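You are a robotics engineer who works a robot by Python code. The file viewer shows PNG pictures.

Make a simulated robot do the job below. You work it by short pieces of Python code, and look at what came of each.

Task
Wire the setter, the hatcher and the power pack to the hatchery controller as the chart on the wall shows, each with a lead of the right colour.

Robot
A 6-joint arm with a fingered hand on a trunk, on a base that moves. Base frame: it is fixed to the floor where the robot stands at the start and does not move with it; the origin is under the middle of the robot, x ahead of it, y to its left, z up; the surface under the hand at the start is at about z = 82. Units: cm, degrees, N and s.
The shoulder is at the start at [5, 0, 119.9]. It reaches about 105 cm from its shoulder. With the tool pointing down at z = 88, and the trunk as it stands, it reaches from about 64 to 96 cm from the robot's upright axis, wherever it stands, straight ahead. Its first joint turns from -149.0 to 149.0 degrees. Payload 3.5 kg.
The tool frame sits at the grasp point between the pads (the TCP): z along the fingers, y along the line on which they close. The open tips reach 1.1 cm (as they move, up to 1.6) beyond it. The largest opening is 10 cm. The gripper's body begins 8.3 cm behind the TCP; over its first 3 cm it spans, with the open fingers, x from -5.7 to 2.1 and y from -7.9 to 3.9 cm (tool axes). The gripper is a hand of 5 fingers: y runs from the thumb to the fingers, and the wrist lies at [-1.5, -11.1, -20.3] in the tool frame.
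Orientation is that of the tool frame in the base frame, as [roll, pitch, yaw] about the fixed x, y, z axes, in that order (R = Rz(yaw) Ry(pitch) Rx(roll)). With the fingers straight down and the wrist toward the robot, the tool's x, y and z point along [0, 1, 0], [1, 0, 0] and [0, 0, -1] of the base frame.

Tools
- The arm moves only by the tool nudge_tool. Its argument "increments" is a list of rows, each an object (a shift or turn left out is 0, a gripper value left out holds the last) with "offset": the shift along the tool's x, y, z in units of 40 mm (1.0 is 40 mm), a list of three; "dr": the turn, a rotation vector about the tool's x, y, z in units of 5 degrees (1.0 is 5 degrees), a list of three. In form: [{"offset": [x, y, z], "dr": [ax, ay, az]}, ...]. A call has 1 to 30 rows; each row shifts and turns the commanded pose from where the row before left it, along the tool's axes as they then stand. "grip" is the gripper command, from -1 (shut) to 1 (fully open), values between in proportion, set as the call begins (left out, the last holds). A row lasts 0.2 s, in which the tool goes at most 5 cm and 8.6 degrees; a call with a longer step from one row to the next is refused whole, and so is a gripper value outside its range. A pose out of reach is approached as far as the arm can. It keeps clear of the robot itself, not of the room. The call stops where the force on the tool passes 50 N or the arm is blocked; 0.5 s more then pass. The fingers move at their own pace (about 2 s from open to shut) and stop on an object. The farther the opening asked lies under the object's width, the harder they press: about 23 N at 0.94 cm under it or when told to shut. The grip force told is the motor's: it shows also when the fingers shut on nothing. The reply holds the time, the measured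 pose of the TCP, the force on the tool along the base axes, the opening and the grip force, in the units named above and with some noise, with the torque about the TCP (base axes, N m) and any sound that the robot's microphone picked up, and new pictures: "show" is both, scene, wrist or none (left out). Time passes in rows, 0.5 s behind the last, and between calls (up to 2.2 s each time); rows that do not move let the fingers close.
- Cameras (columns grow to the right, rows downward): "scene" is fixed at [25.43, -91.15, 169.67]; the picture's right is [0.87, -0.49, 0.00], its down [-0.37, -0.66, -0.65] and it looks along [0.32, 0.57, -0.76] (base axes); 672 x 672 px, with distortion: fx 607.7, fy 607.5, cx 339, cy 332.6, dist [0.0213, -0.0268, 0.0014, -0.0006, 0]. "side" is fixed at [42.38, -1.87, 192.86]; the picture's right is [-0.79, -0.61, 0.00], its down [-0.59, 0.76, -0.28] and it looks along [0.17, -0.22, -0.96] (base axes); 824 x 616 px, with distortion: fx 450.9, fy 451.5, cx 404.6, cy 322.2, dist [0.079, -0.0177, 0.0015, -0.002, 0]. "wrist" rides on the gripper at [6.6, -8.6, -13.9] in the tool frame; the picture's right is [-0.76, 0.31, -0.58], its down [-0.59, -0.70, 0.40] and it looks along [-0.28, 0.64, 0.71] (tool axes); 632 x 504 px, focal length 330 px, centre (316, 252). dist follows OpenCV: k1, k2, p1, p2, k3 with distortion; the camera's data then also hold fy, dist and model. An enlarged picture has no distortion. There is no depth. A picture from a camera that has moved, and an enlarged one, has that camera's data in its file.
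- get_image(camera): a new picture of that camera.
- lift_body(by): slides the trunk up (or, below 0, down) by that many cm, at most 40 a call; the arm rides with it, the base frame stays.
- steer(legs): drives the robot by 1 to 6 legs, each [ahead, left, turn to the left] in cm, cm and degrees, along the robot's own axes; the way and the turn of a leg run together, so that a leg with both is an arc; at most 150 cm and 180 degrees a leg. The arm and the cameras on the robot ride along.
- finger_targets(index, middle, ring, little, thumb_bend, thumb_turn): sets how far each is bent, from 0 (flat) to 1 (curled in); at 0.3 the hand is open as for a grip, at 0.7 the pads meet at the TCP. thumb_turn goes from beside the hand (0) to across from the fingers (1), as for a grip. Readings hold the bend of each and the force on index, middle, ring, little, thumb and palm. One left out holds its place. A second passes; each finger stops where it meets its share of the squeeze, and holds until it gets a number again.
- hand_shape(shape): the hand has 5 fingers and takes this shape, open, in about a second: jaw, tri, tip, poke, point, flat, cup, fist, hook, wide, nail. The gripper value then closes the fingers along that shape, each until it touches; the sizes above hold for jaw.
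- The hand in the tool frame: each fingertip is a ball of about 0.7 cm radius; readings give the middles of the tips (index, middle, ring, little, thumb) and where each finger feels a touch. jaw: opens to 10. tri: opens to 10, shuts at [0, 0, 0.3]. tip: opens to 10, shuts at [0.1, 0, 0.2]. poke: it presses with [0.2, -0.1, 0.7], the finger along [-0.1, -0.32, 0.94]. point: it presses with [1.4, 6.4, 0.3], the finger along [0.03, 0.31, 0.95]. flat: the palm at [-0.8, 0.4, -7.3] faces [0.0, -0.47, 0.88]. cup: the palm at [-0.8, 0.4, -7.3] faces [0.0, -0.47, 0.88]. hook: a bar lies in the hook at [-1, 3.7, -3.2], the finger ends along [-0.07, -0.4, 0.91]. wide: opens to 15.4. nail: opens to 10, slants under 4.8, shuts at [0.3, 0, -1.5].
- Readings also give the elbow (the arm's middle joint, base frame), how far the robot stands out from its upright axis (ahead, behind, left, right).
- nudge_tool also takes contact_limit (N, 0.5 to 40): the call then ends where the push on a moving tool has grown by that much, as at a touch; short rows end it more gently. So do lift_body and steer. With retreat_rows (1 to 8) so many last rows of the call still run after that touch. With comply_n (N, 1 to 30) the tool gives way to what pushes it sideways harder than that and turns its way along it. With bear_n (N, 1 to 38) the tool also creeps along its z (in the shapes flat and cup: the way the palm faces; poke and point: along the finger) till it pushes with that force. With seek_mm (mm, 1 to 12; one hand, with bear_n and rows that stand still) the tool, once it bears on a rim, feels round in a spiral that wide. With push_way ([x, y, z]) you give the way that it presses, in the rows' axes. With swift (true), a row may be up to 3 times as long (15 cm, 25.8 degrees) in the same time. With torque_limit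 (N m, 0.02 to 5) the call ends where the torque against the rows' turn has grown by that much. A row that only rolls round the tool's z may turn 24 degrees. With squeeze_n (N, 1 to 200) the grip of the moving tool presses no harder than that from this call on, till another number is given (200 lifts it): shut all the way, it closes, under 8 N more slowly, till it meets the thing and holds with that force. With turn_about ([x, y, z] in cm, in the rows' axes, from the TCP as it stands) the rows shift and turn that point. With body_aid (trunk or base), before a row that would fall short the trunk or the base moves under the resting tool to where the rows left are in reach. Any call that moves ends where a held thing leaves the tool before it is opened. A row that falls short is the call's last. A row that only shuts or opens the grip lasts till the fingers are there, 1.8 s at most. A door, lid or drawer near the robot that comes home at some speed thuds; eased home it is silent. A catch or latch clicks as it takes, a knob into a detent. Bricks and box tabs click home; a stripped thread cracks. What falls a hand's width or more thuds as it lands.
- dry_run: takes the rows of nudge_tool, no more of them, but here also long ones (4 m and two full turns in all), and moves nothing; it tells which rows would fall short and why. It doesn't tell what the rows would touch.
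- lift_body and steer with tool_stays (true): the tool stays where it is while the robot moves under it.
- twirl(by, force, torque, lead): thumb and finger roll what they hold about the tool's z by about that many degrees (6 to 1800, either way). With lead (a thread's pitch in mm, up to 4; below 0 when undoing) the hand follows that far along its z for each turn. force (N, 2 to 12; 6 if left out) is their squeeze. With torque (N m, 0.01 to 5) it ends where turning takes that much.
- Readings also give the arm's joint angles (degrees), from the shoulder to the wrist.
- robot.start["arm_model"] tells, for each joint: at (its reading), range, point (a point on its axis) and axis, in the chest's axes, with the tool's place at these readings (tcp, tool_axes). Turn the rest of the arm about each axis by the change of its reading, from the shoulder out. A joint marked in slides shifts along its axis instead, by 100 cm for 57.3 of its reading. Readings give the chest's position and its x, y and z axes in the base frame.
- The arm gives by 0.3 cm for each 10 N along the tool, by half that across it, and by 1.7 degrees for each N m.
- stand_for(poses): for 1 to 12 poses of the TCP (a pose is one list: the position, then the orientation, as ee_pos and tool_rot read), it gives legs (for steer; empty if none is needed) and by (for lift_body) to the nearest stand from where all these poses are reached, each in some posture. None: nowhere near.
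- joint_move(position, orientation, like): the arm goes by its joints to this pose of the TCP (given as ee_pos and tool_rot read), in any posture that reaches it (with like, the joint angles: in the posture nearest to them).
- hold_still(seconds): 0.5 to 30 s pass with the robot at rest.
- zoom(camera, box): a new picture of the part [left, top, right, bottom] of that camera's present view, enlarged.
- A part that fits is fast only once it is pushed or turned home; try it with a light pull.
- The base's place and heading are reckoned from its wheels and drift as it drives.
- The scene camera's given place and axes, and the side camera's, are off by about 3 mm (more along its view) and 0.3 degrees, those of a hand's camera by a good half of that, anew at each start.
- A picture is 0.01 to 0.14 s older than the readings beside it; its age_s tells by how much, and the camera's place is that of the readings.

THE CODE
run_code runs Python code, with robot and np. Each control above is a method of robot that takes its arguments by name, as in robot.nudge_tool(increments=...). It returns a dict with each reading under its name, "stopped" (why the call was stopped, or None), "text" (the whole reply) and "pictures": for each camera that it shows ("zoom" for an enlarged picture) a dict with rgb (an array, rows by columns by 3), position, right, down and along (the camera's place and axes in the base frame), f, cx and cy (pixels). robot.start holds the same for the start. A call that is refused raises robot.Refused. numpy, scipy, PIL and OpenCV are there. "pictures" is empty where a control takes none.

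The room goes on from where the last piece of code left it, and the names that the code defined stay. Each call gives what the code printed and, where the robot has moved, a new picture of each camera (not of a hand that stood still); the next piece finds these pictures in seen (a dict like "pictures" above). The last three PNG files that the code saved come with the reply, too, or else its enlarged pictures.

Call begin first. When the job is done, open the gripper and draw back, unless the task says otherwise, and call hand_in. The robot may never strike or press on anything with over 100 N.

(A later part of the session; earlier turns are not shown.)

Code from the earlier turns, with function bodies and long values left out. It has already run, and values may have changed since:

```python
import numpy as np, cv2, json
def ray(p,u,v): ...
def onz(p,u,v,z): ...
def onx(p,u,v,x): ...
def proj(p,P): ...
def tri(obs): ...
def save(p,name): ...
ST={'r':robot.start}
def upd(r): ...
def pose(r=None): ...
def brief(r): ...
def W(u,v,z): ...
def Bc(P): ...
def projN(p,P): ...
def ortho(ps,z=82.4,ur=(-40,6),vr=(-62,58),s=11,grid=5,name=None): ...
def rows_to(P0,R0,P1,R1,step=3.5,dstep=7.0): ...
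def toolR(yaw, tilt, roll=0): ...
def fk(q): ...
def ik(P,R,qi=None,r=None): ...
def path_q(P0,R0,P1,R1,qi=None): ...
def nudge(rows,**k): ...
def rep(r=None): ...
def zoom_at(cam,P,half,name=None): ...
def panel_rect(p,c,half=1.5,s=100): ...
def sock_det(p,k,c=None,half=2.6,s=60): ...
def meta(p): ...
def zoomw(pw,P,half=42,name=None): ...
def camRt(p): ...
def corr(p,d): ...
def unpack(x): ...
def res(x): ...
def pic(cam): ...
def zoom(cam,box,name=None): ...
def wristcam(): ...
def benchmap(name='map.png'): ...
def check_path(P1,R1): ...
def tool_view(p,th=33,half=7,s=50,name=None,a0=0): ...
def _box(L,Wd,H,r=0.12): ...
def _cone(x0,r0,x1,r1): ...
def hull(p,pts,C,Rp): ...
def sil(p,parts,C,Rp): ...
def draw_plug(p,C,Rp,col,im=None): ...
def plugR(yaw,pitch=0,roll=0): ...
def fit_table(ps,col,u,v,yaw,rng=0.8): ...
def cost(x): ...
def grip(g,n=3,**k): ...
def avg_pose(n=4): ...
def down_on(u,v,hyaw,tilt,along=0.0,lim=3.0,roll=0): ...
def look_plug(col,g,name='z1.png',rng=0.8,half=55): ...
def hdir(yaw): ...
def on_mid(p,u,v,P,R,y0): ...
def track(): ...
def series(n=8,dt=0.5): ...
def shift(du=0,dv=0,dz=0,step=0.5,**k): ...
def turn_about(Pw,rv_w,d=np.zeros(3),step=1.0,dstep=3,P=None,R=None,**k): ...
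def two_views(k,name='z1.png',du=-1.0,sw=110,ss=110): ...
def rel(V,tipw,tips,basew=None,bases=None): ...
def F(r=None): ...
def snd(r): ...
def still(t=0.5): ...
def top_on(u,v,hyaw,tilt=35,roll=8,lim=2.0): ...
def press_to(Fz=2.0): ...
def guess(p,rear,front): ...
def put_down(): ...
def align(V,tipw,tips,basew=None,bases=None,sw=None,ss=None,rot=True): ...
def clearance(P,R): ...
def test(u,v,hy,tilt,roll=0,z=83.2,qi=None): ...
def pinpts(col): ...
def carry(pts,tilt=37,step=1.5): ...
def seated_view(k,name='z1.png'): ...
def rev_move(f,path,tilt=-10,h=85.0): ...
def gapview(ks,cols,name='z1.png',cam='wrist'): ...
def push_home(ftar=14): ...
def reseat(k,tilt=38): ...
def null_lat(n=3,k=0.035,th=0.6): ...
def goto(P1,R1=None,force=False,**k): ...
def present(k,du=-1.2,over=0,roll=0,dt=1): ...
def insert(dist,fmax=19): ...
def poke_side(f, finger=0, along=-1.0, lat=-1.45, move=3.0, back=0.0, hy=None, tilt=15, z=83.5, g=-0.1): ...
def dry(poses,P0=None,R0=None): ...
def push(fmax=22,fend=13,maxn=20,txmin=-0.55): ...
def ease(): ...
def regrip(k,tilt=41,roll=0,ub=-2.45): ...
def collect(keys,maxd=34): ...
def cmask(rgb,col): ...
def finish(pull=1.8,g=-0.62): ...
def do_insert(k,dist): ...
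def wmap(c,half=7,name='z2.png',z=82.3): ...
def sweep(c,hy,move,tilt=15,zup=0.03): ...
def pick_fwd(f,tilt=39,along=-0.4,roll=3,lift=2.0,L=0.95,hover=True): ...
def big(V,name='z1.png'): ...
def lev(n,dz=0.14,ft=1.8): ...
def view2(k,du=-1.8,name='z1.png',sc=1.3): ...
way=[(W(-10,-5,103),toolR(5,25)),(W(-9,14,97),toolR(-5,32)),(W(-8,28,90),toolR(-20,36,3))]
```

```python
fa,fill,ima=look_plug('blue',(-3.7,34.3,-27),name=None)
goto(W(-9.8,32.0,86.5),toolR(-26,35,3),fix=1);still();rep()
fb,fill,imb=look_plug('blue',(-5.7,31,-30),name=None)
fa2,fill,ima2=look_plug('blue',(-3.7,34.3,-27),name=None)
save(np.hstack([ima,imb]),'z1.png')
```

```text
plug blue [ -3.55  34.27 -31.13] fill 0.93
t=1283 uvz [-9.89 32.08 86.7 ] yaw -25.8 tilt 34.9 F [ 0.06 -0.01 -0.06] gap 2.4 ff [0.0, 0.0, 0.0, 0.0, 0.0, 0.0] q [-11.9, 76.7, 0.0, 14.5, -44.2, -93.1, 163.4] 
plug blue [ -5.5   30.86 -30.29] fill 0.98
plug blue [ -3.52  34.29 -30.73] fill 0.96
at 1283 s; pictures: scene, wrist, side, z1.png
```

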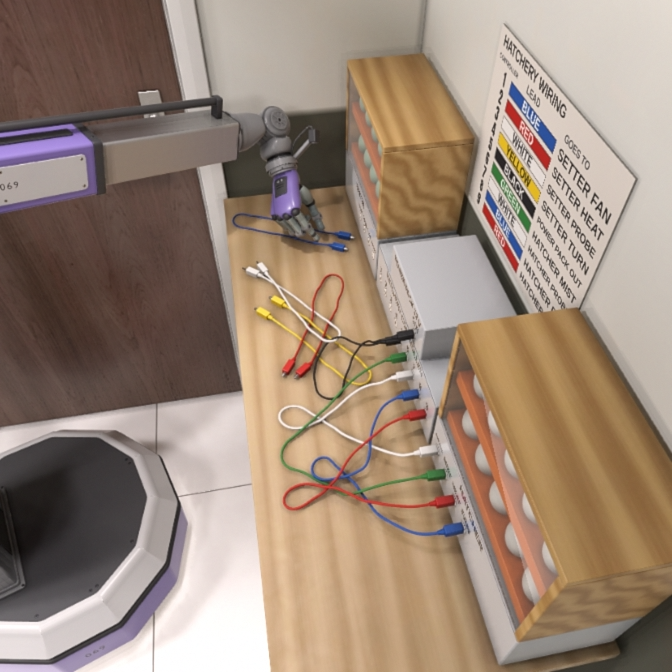

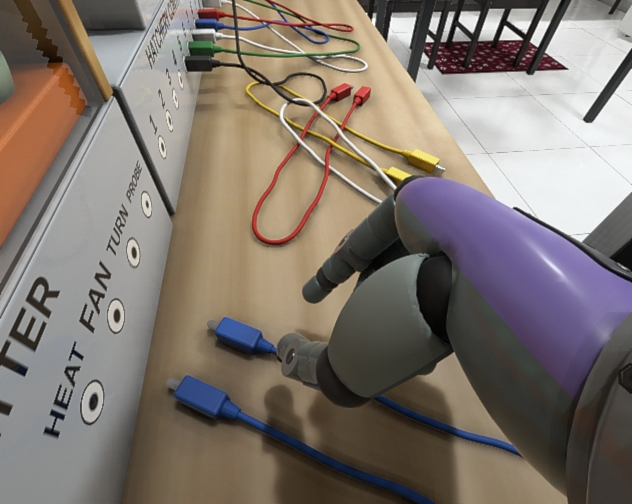

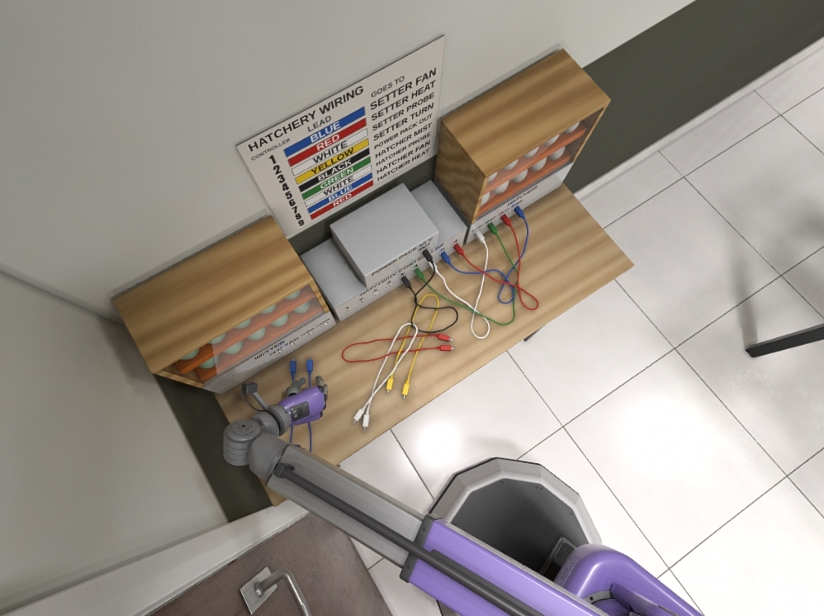

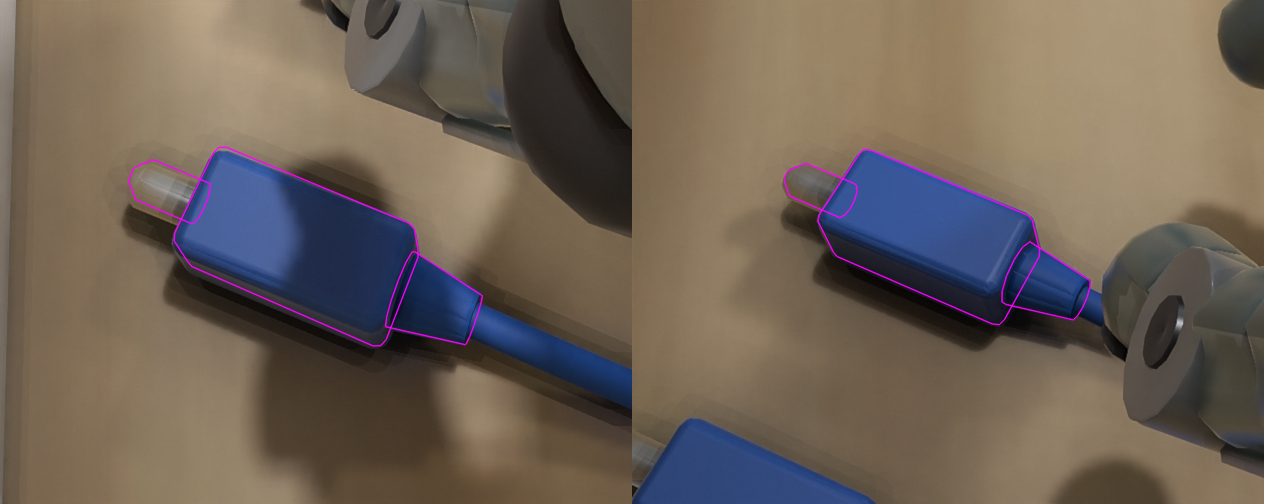

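```python
test(fb[0],fb[1],fb[2]+1,37,3)
pick_fwd((fb[0],fb[1],fb[2]+1),tilt=37,along=-0.4,roll=3,lift=2.0)
rep();save(zoomw(wristcam(),pose()[0],60)['rgb'],'z1.png')
```

```text
(np.float64(-5.501786790148343), np.float64(30.860463724128003), np.float64(-29.29221245223283), 37, 3) ('cam', 2.2) [ -9.61  74.6    0.    17.22 -45.21 -91.94 166.81]
clear ('cam', 2.7)
STOP stopped in row 9: the force on the tool changed by as much as was asked; the commanded pose now lies on the row's line, as far along as the tool got
t=1289 uvz [-5.92 31.27 83.15] yaw -29.1 tilt 36.9 F [-0.16  0.47  1.1 ] gap 2.13 ff [2.1, 0.0, 0.0, 0.0, 2.2, 0.0] q [-10.1, 74.5, 0.0, 17.1, -45.1, -92.3, 167.0] stopped in row 9: the force on the tool changed by as much as was asked; the commanded pose now lies on the row's line, as far along as the tool got
err [0.13 0.12] touch [[0.11, 0.89, 0.32], None, None, None, [0.17, -0.39, 0.06]]
z 83.09 [0.44 0.23 2.16]
t=1295 uvz [-5.87 31.18 83.06] yaw -29.2 tilt 36.9 F [-0.01  0.03  1.48] gap 1.54 ff [16.9, 0.1, 0.0, 0.0, 17.5, 0.1] q [-10.1, 74.5, 0.0, 17.1, -45.1, -92.2, 167.0] 
[0.23, 1.38, 0.28] [0.01, -0.78, 0.19] [[0.14, 1.04, 0.35], None, None, None, [0.11, -0.29, 0.19]]
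t=1296 uvz [-5.95 31.37 85.04] yaw -29.2 tilt 36.9 F [-0.57  1.07 -0.8 ] gap 1.01 ff [20.9, 0.1, 0.0, 0.0, 21.1, 0.1] q [-10.1, 75.8, 0.0, 16.8, -45.2, -93.2, 166.1]
at 1296 s; pictures: scene, wrist, side, z1.png
```

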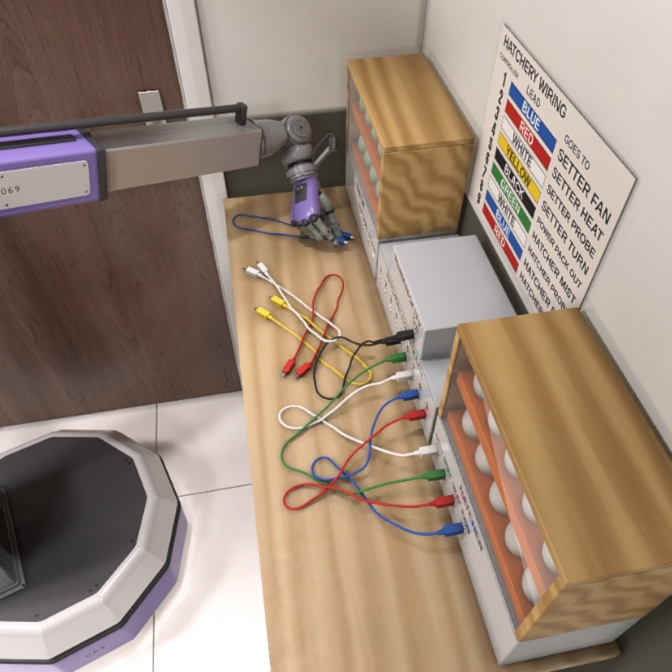

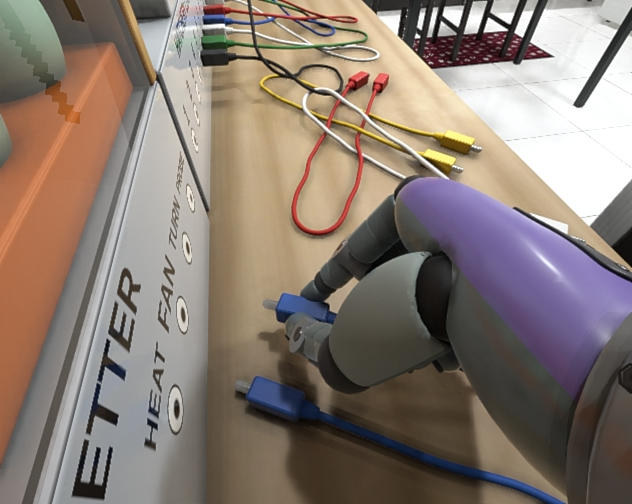

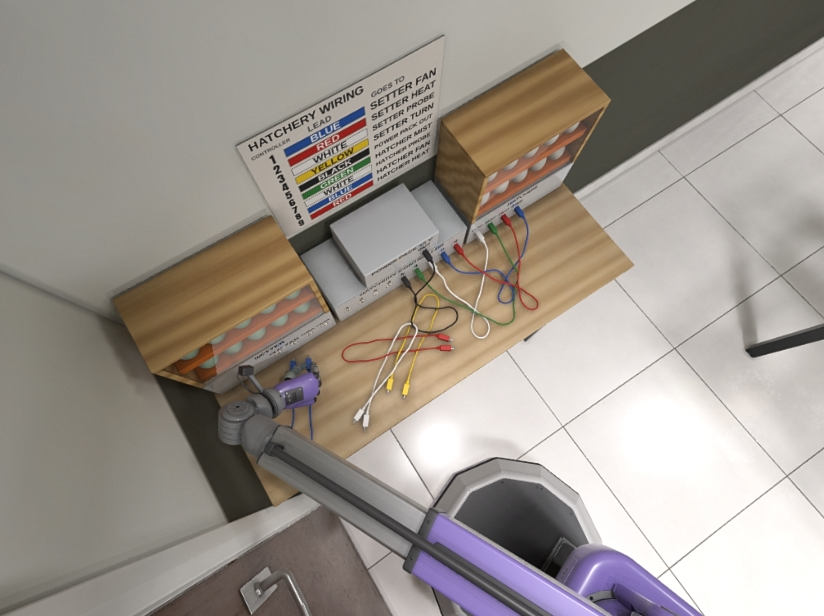

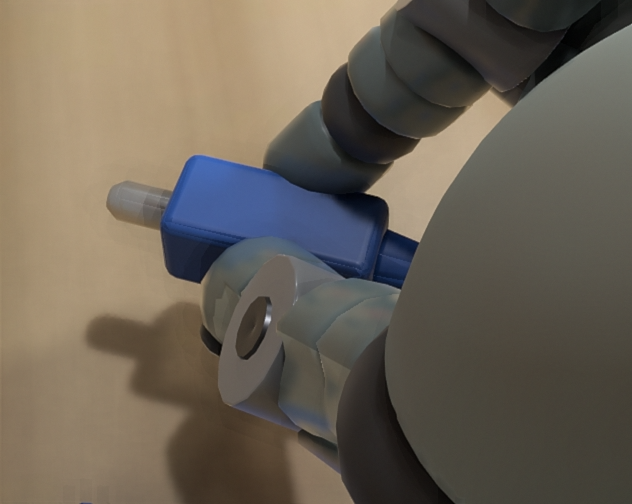

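```python
carry([(-6.5,29,87.5,-22),(-6,21,88,-8),(-5.5,16.5,87.5,0)],tilt=38)
V=present('1')
```

```text
t=1298 uvz [-6.51 28.8  87.53] yaw -22.5 tilt 38.1 F [0.09 0.03 0.7 ] gap 1.01 ff [21.0, 0.0, 0.0, 0.0, 21.1, 0.0] q [-9.3, 76.5, 0.0, 14.8, -49.7, -89.8, 159.7] 
t=1302 uvz [-5.9  21.02 88.01] yaw -8.0 tilt 38.3 F [0.19 0.38 0.3 ] gap 1.01 ff [20.9, 0.1, 0.1, 0.0, 20.9, 0.0] q [-2.4, 75.4, 0.0, 10.8, -53.1, -72.8, 147.9] 
t=1304 uvz [-5.61 16.62 87.55] yaw -0.1 tilt 37.6 F [ 0.82  0.7  -0.5 ] gap 1.01 ff [20.8, 0.0, 0.1, 0.1, 21.1, 0.0] q [2.7, 74.5, 0.0, 9.1, -53.1, -62.4, 139.9] 
t=1308 uvz [-4.07 16.2  86.99] yaw -0.2 tilt 37.9 F [-0.    0.22 -0.1 ] gap 1.08 ff [21.8, 0.0, 0.0, 0.1, 21.8, 0.1] q [3.2, 74.3, 0.0, 10.0, -54.1, -62.0, 140.1] 
socket px [138.13 218.42] [872.02 234.  ] 0.87 0.81 tri [-0.   -0.01  0.  ]
at 1308 s; pictures: scene, wrist, side, z1.png
```

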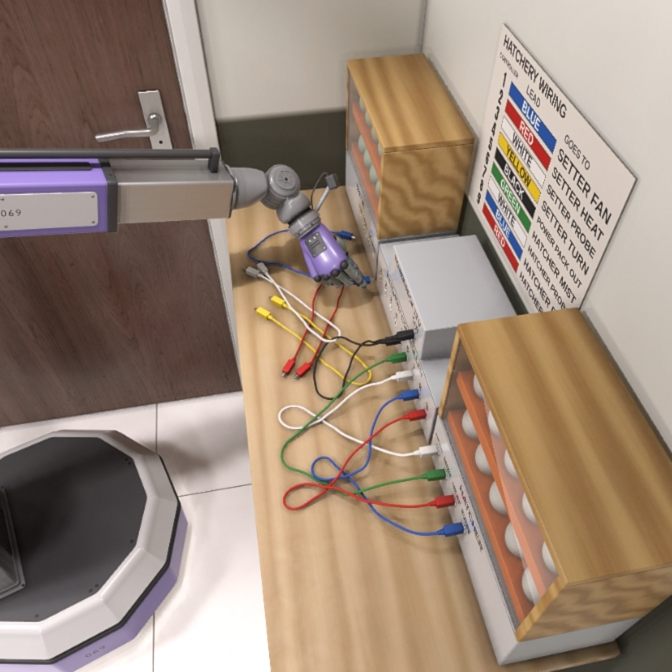

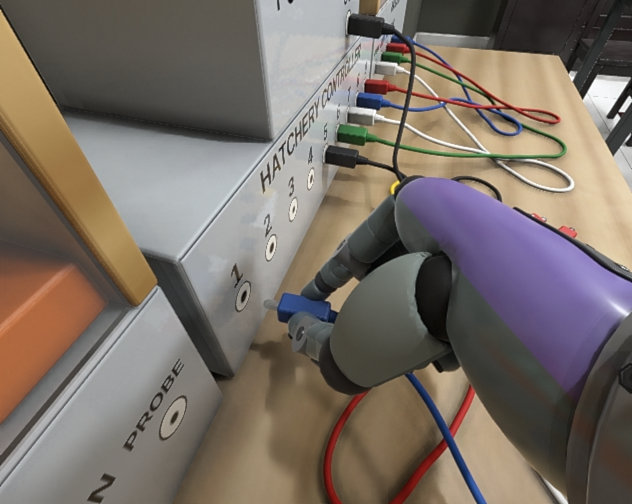

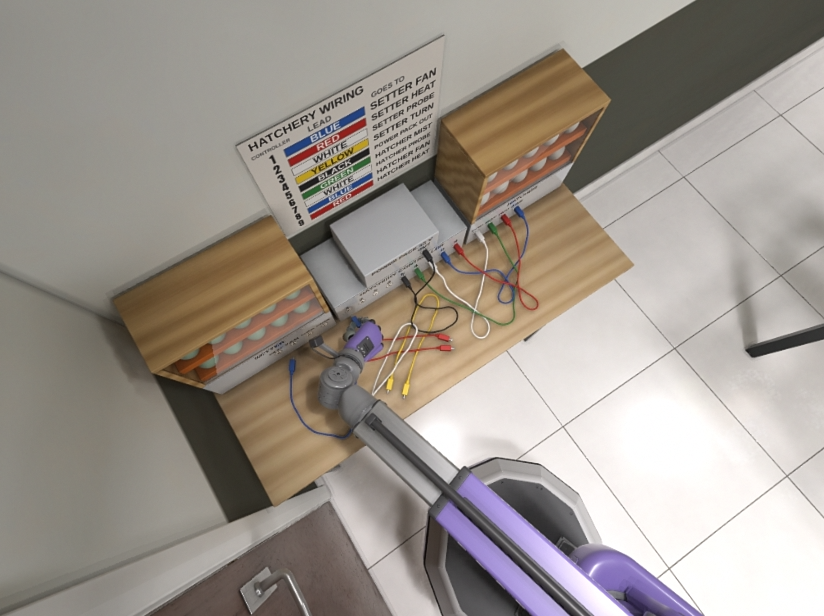

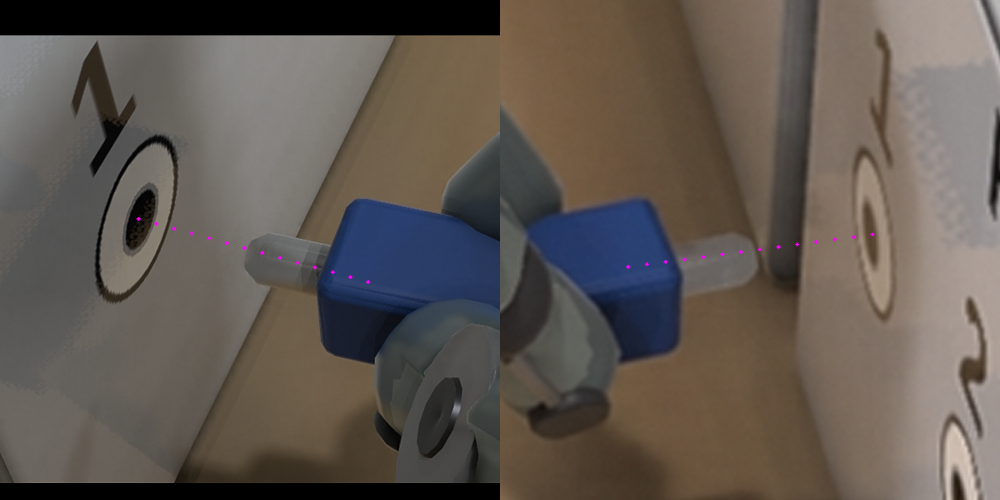

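```python
dist=align(V,(246,256),(760,257),(333,270),(673,272));still(1.5);rep()
V=two_views('1',du=-1.3)
```

```text
tip-socket [-1.21  0.01 -0.14] e [0.03, 0.03] len 0.95 yaw 5.4 pitch -2.5 e [0.03, 0.03]
t=1310 uvz [-4.07 16.3  87.27] yaw -4.2 tilt 37.8 F [-0.04  0.1  -0.05] gap 1.08 ff [20.3, 0.0, 0.0, 0.1, 20.5, 0.0] q [2.4, 74.7, 0.0, 10.6, -54.0, -66.2, 142.8] 
socket px [123.55 229.23] [871.96 233.51] 0.79 0.82 tri [ 0.05  0.05 -0.03]
at 1311 s; pictures: scene, wrist, side, z1.png
```

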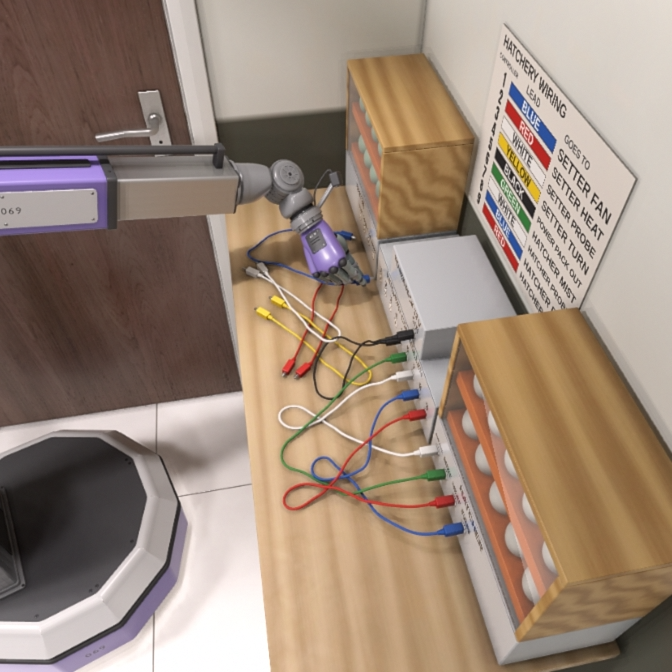

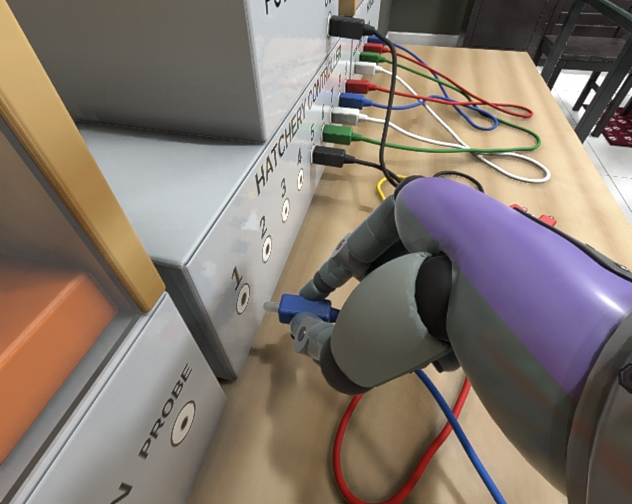

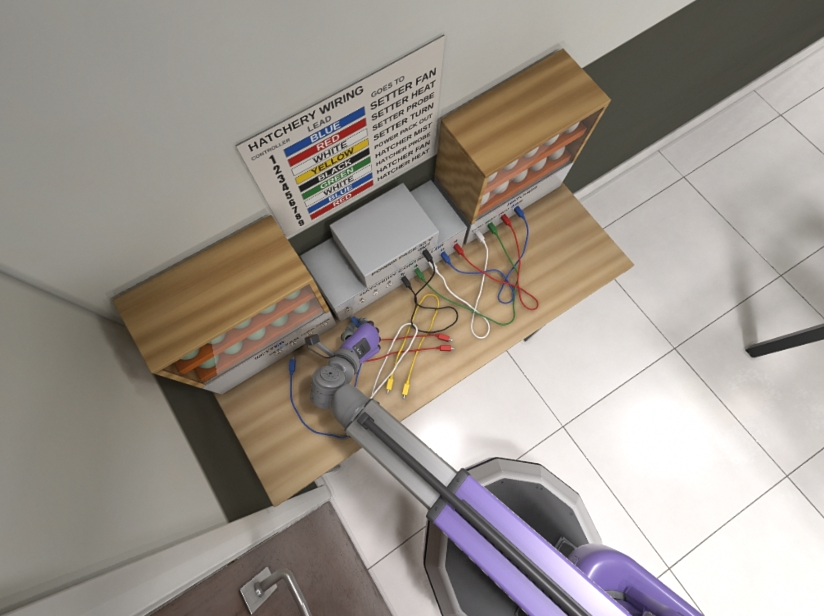

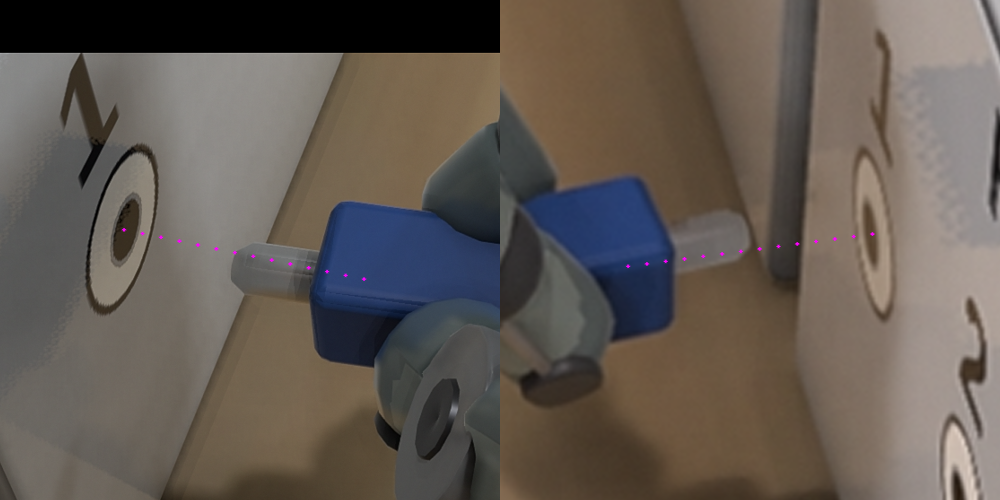

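```python
print(ST['r']['fingertips'][0],ST['r']['fingertips'][4],ST['r']['touch'])
dist=align(V,(231,266),(751,233),(325,277),(662,251),rot=False);shift(du=0.5,step=0.2);still(1.5);rep()
V=two_views('1',du=-1.0)
```

```text
[0.22, 1.39, 0.36] [-0.07, -0.52, 0.03] [[0.11, 1.07, 0.29], None, None, None, [-0.08, -0.09, 0.13]]
tip-socket [-1.26  0.19  0.04] e [0.03, 0.03] len 0.98 yaw 5.7 pitch -0.1 e [0.02, 0.02]
t=1316 uvz [-3.64 16.13 87.22] yaw -4.2 tilt 37.8 F [-0.01  0.16  0.06] gap 0.78 ff [20.9, 0.0, 0.1, 0.0, 20.8, 0.0] q [2.7, 74.8, 0.0, 10.8, -54.0, -66.0, 142.5] 
socket px [149.58 229.9 ] [843.88 237.74] 0.78 0.82 tri [ 0.06  0.02 -0.  ]
at 1316 s; pictures: scene, wrist, side, z1.png
```

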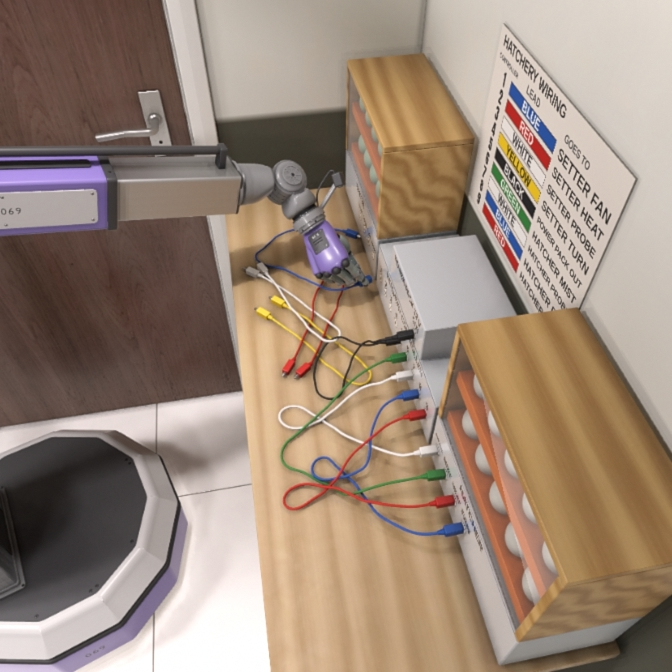

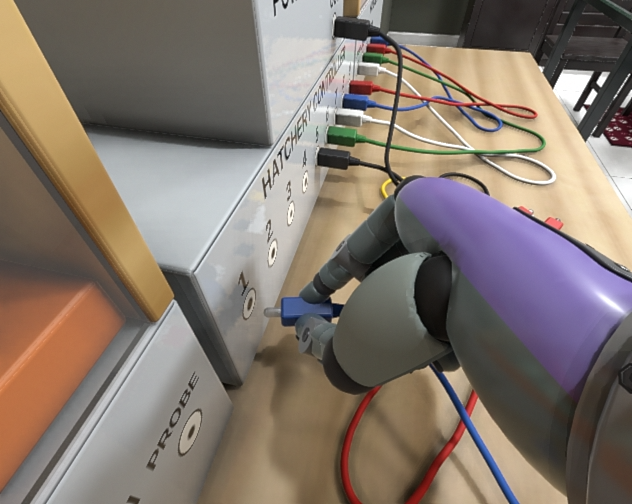

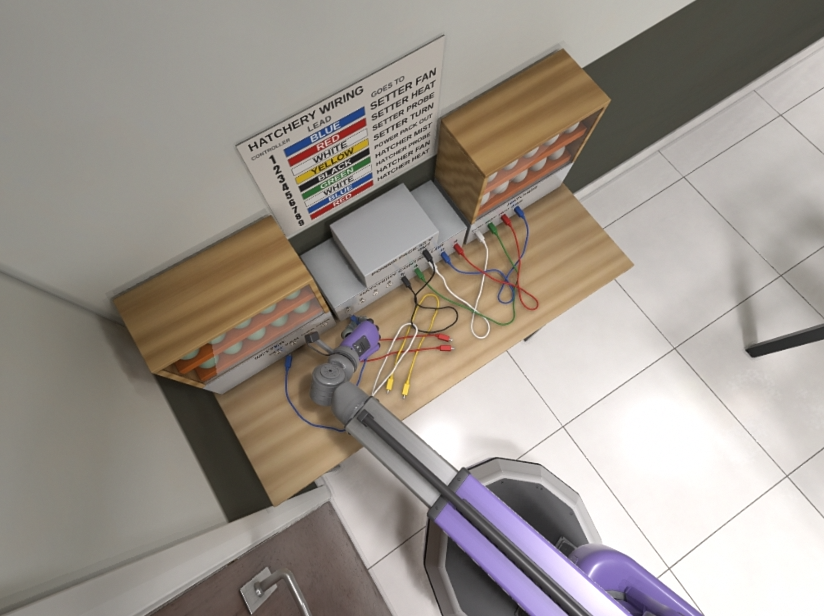

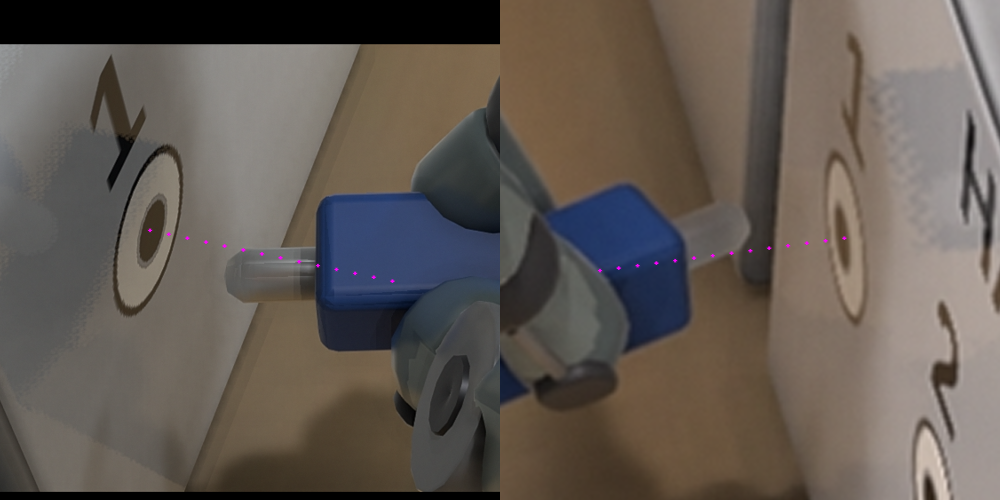

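```python
r=still();rep();print(r['fingertips'][0],r['fingertips'][4],r['touch'])
V=two_views('1',du=-1.0,name='z1.png')
p=zoom_at('side',W(-10,30,83),90);save(p['rgb'],'z2.png')
```

```text
t=1316 uvz [-3.64 16.13 87.21] yaw -4.2 tilt 37.8 F [-0.01  0.62 -0.22] gap 0.82 ff [20.9, 0.1, 0.0, 0.0, 20.7, 0.0] q [2.7, 74.8, 0.0, 10.8, -54.0, -66.0, 142.5] 
[0.12, 1.29, 0.3] [-0.02, -0.65, 0.08] [[0.1, 1.22, 0.32], None, None, None, [0.09, -0.12, 0.06]]
socket px [149.49 229.28] [843.85 237.56] 0.78 0.8 tri [0.05 0.01 0.01]
at 1316 s; pictures: scene, wrist, side, z1.png, z2.png
```

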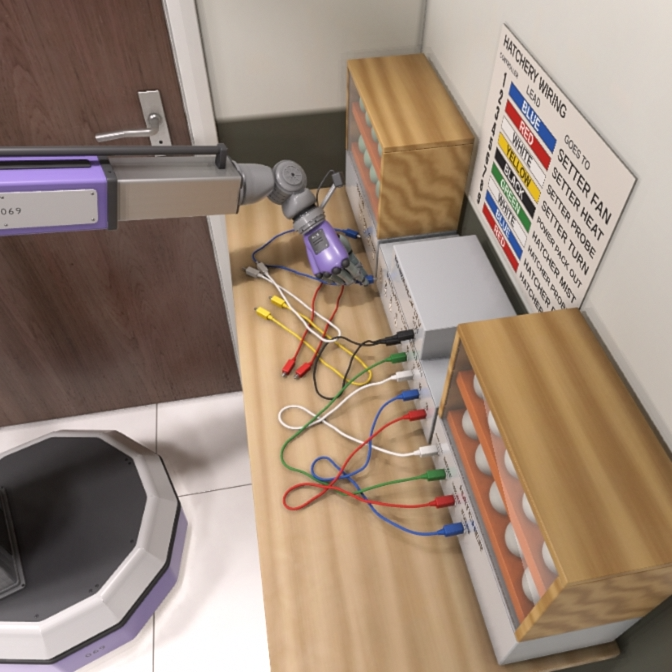

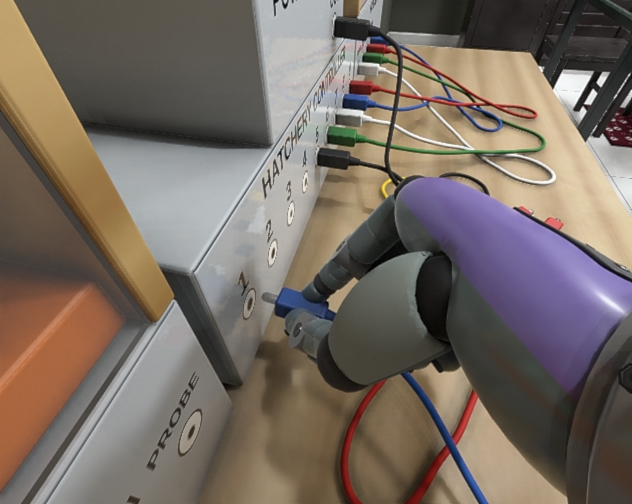

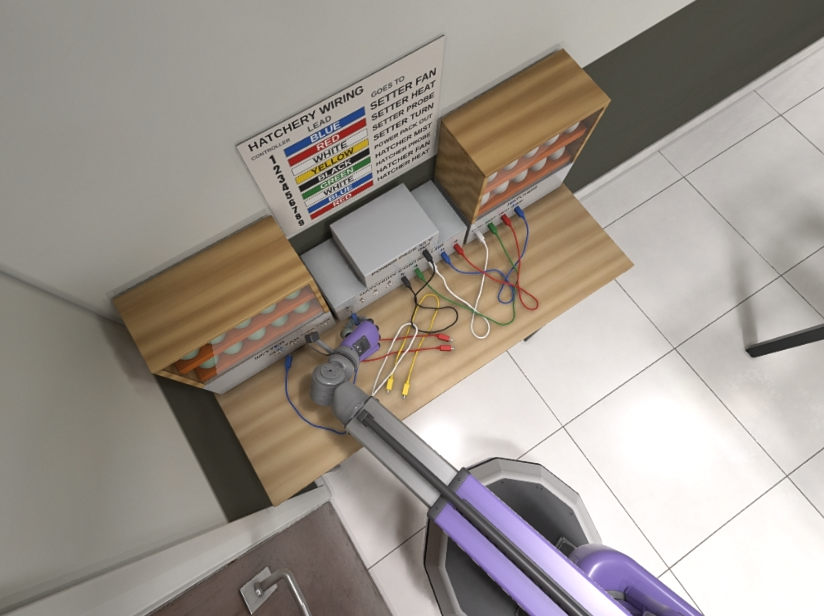

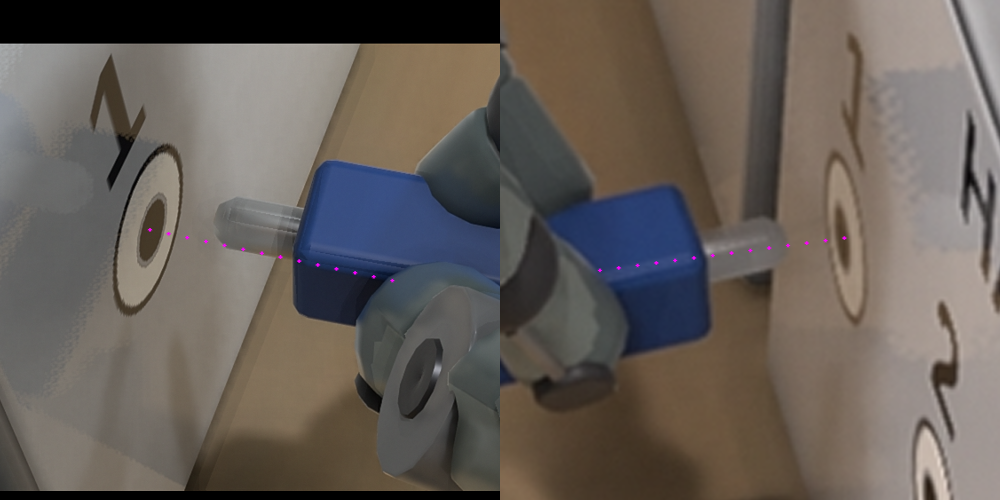

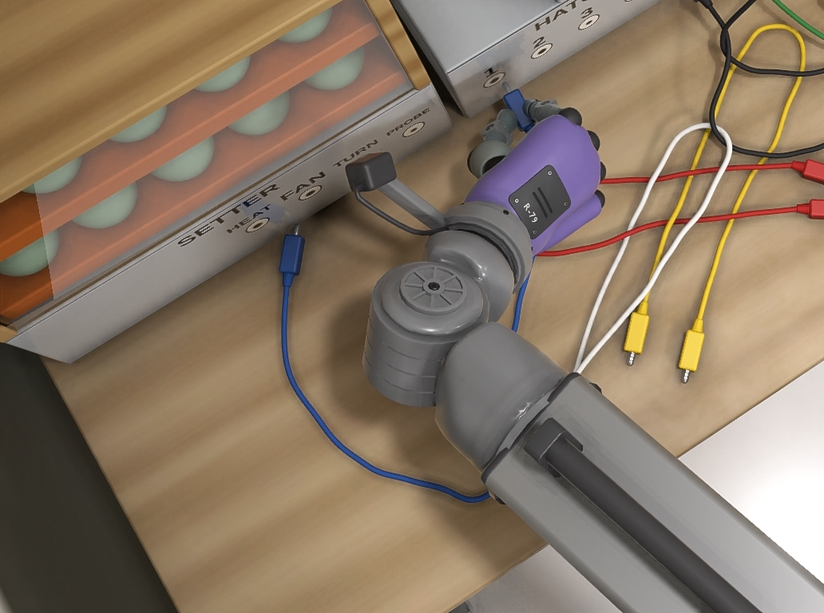

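```python
r=grip(-1,n=4,squeeze_n=13);rep()
ims=[]
for i in range(3):
    r=still(0.7);print(r['fingertips'][0],r['fingertips'][4],r['finger forces'])
    V=two_views('1',du=-1.0,name=None);ims.append(np.hstack([q['rgb'] for q in V])[130:370])
save(np.vstack(ims),'z1.png')
```

```text
t=1318 uvz [-3.64 16.13 87.21] yaw -4.2 tilt 37.8 F [-0.15  0.02 -0.26] gap 1.19 ff [10.2, 0.0, 0.1, 0.0, 10.1, 0.1] q [2.7, 74.8, 0.0, 10.8, -54.0, -66.0, 142.5] 
[0.12, 1.29, 0.3] [0.13, -0.59, 0.07] [9.9, 0.0, 0.0, 0.0, 9.9, 0.0]
socket px [149.37 230.03] [844.11 237.73] 0.77 0.8 tri [ 0.06  0.02 -0.  ]
[0.12, 1.29, 0.3] [0.13, -0.59, 0.07] [9.8, 0.1, 0.0, 0.0, 9.9, 0.0]
socket px [149.47 230.09] [844.11 237.75] 0.77 0.8 tri [ 0.06  0.02 -0.  ]
[0.12, 1.29, 0.3] [0.13, -0.59, 0.07] [9.8, 0.0, 0.0, 0.0, 9.9, 0.0]
socket px [149.51 230.  ] [844.11 237.75] 0.77 0.8 tri [ 0.06  0.02 -0.  ]
at 1320 s; pictures: scene, wrist, side, z1.png
```

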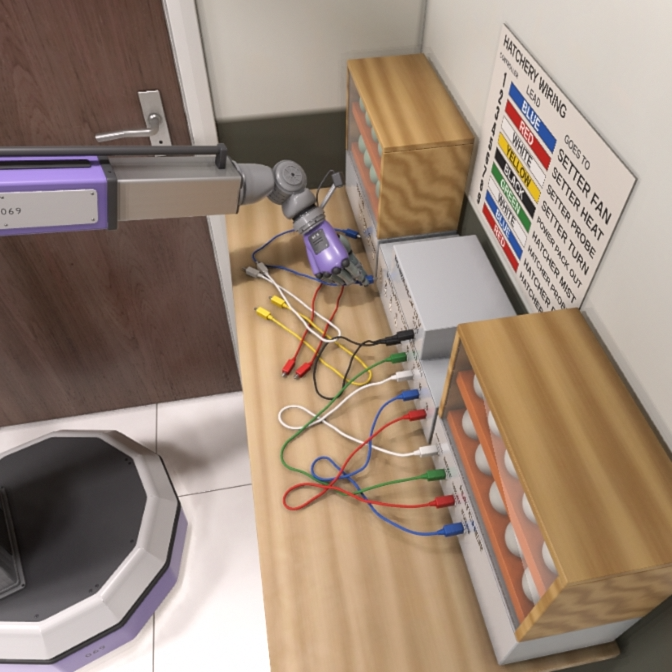

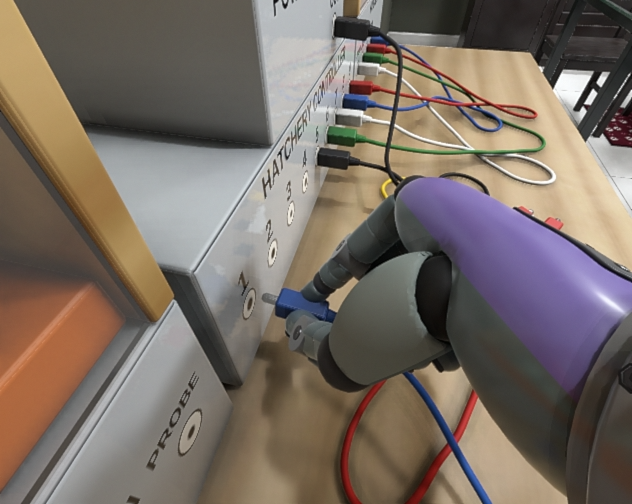

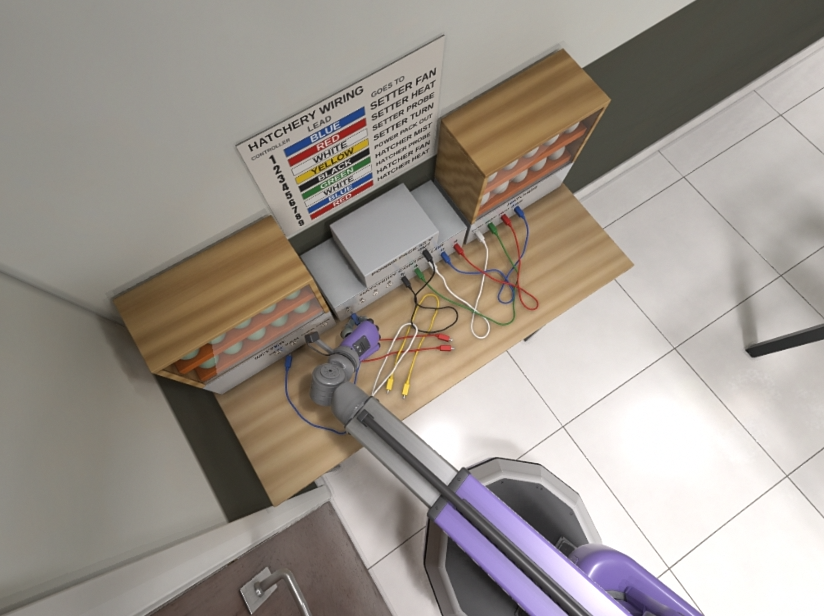

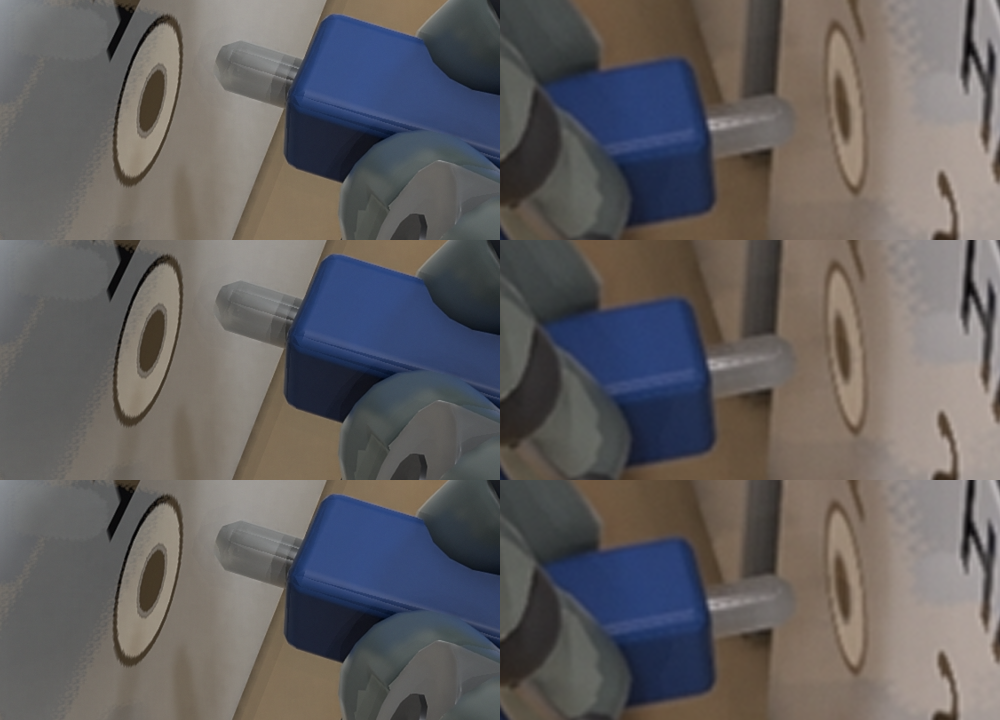

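```python
dist=align(V,(217,192),(795,247),(303,217),(705,262));still(1.5);rep()
V=two_views('1',du=-1.0)
```

```text
tip-socket [-0.64 -0.4   0.35] e [0.04, 0.04] len 0.95 yaw -2.1 pitch 5.0 e [0.04, 0.04]
t=1322 uvz [-3.56 16.57 87.08] yaw -4.3 tilt 34.1 F [-0.11  0.07  0.02] gap 1.1 ff [10.0, 0.0, 0.0, 0.1, 10.1, 0.0] q [2.6, 75.6, 0.0, 11.3, -51.4, -68.5, 138.6] 
socket px [163.31 218.05] [843.85 237.41] 0.84 0.8 tri [-0.02 -0.08  0.08]
at 1322 s; pictures: scene, wrist, side, z1.png
```

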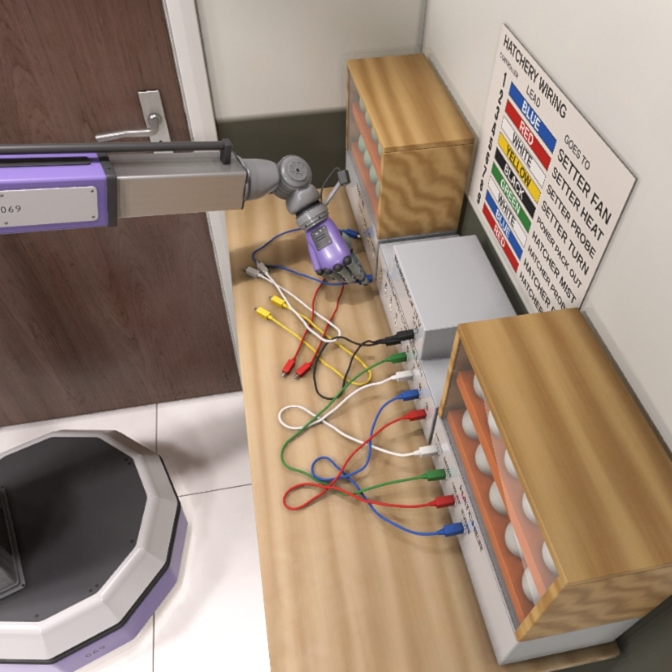

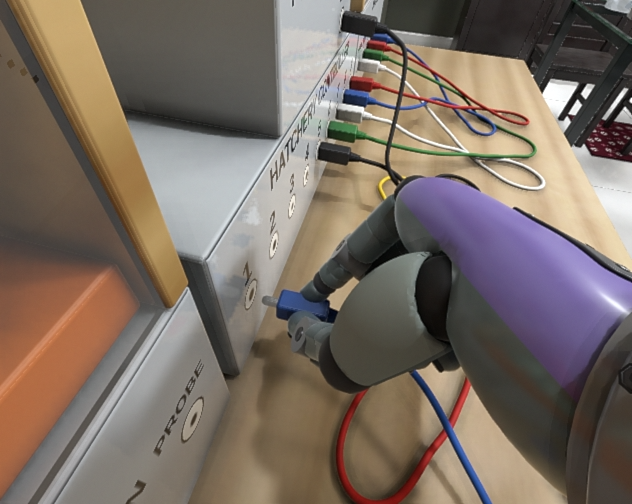

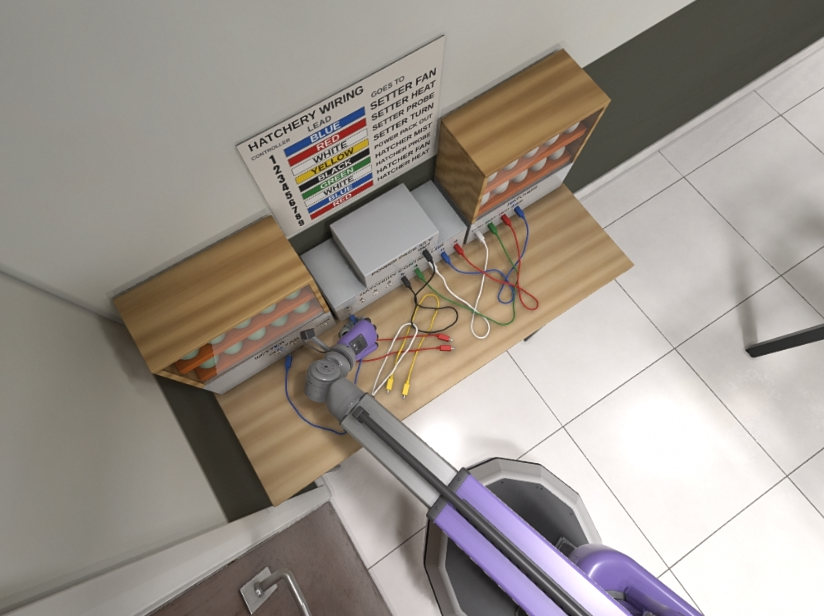

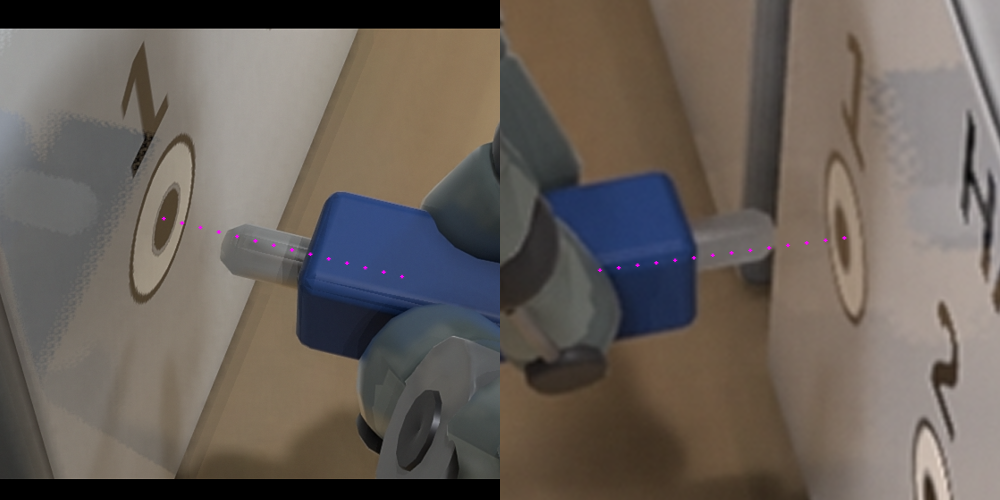

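```python
dist=align(V,(221,245),(774,233),(313,263),(685,246),rot=False);still();rep()
def enter(k,dist,extra=0.42,lim=5.0):
    u0=Bc(avg_pose(2)[0])[0]
    r=shift(du=dist+extra,step=0.1,contact_limit=lim);still();went=Bc(avg_pose(2)[0])[0]-u0
    print('entry: in by %.2f'%(went-dist),F(),r['stopped'] and 'stopped',ST['r']['fingertips'][0],ST['r']['fingertips'][4])
    return went-dist
e=enter('1',dist);V=view2('1',du=-1.3,sc=1.0)
```

```text
tip-socket [-0.7   0.17  0.03] e [0.0, 0.0] len 0.97 yaw 2.4 pitch -1.2 e [0.01, 0.01]
t=1323 uvz [-3.5  16.36 87.08] yaw -4.3 tilt 34.1 F [-0.41  0.34 -0.22] gap 1.1 ff [10.1, 0.1, 0.0, 0.1, 10.1, 0.0] q [2.8, 75.6, 0.0, 11.3, -51.4, -68.4, 138.5] 
entry: in by 0.30 [-3.7   0.48 -0.37] None [0.12, 1.29, 0.3] [-0.01, -0.59, 0.19]
socket px [128.93 223.95] [872.81 233.91] 0.71 0.5 tri [ 0.02  0.02 -0.03]
at 1328 s; pictures: scene, wrist, side, z1.png
```

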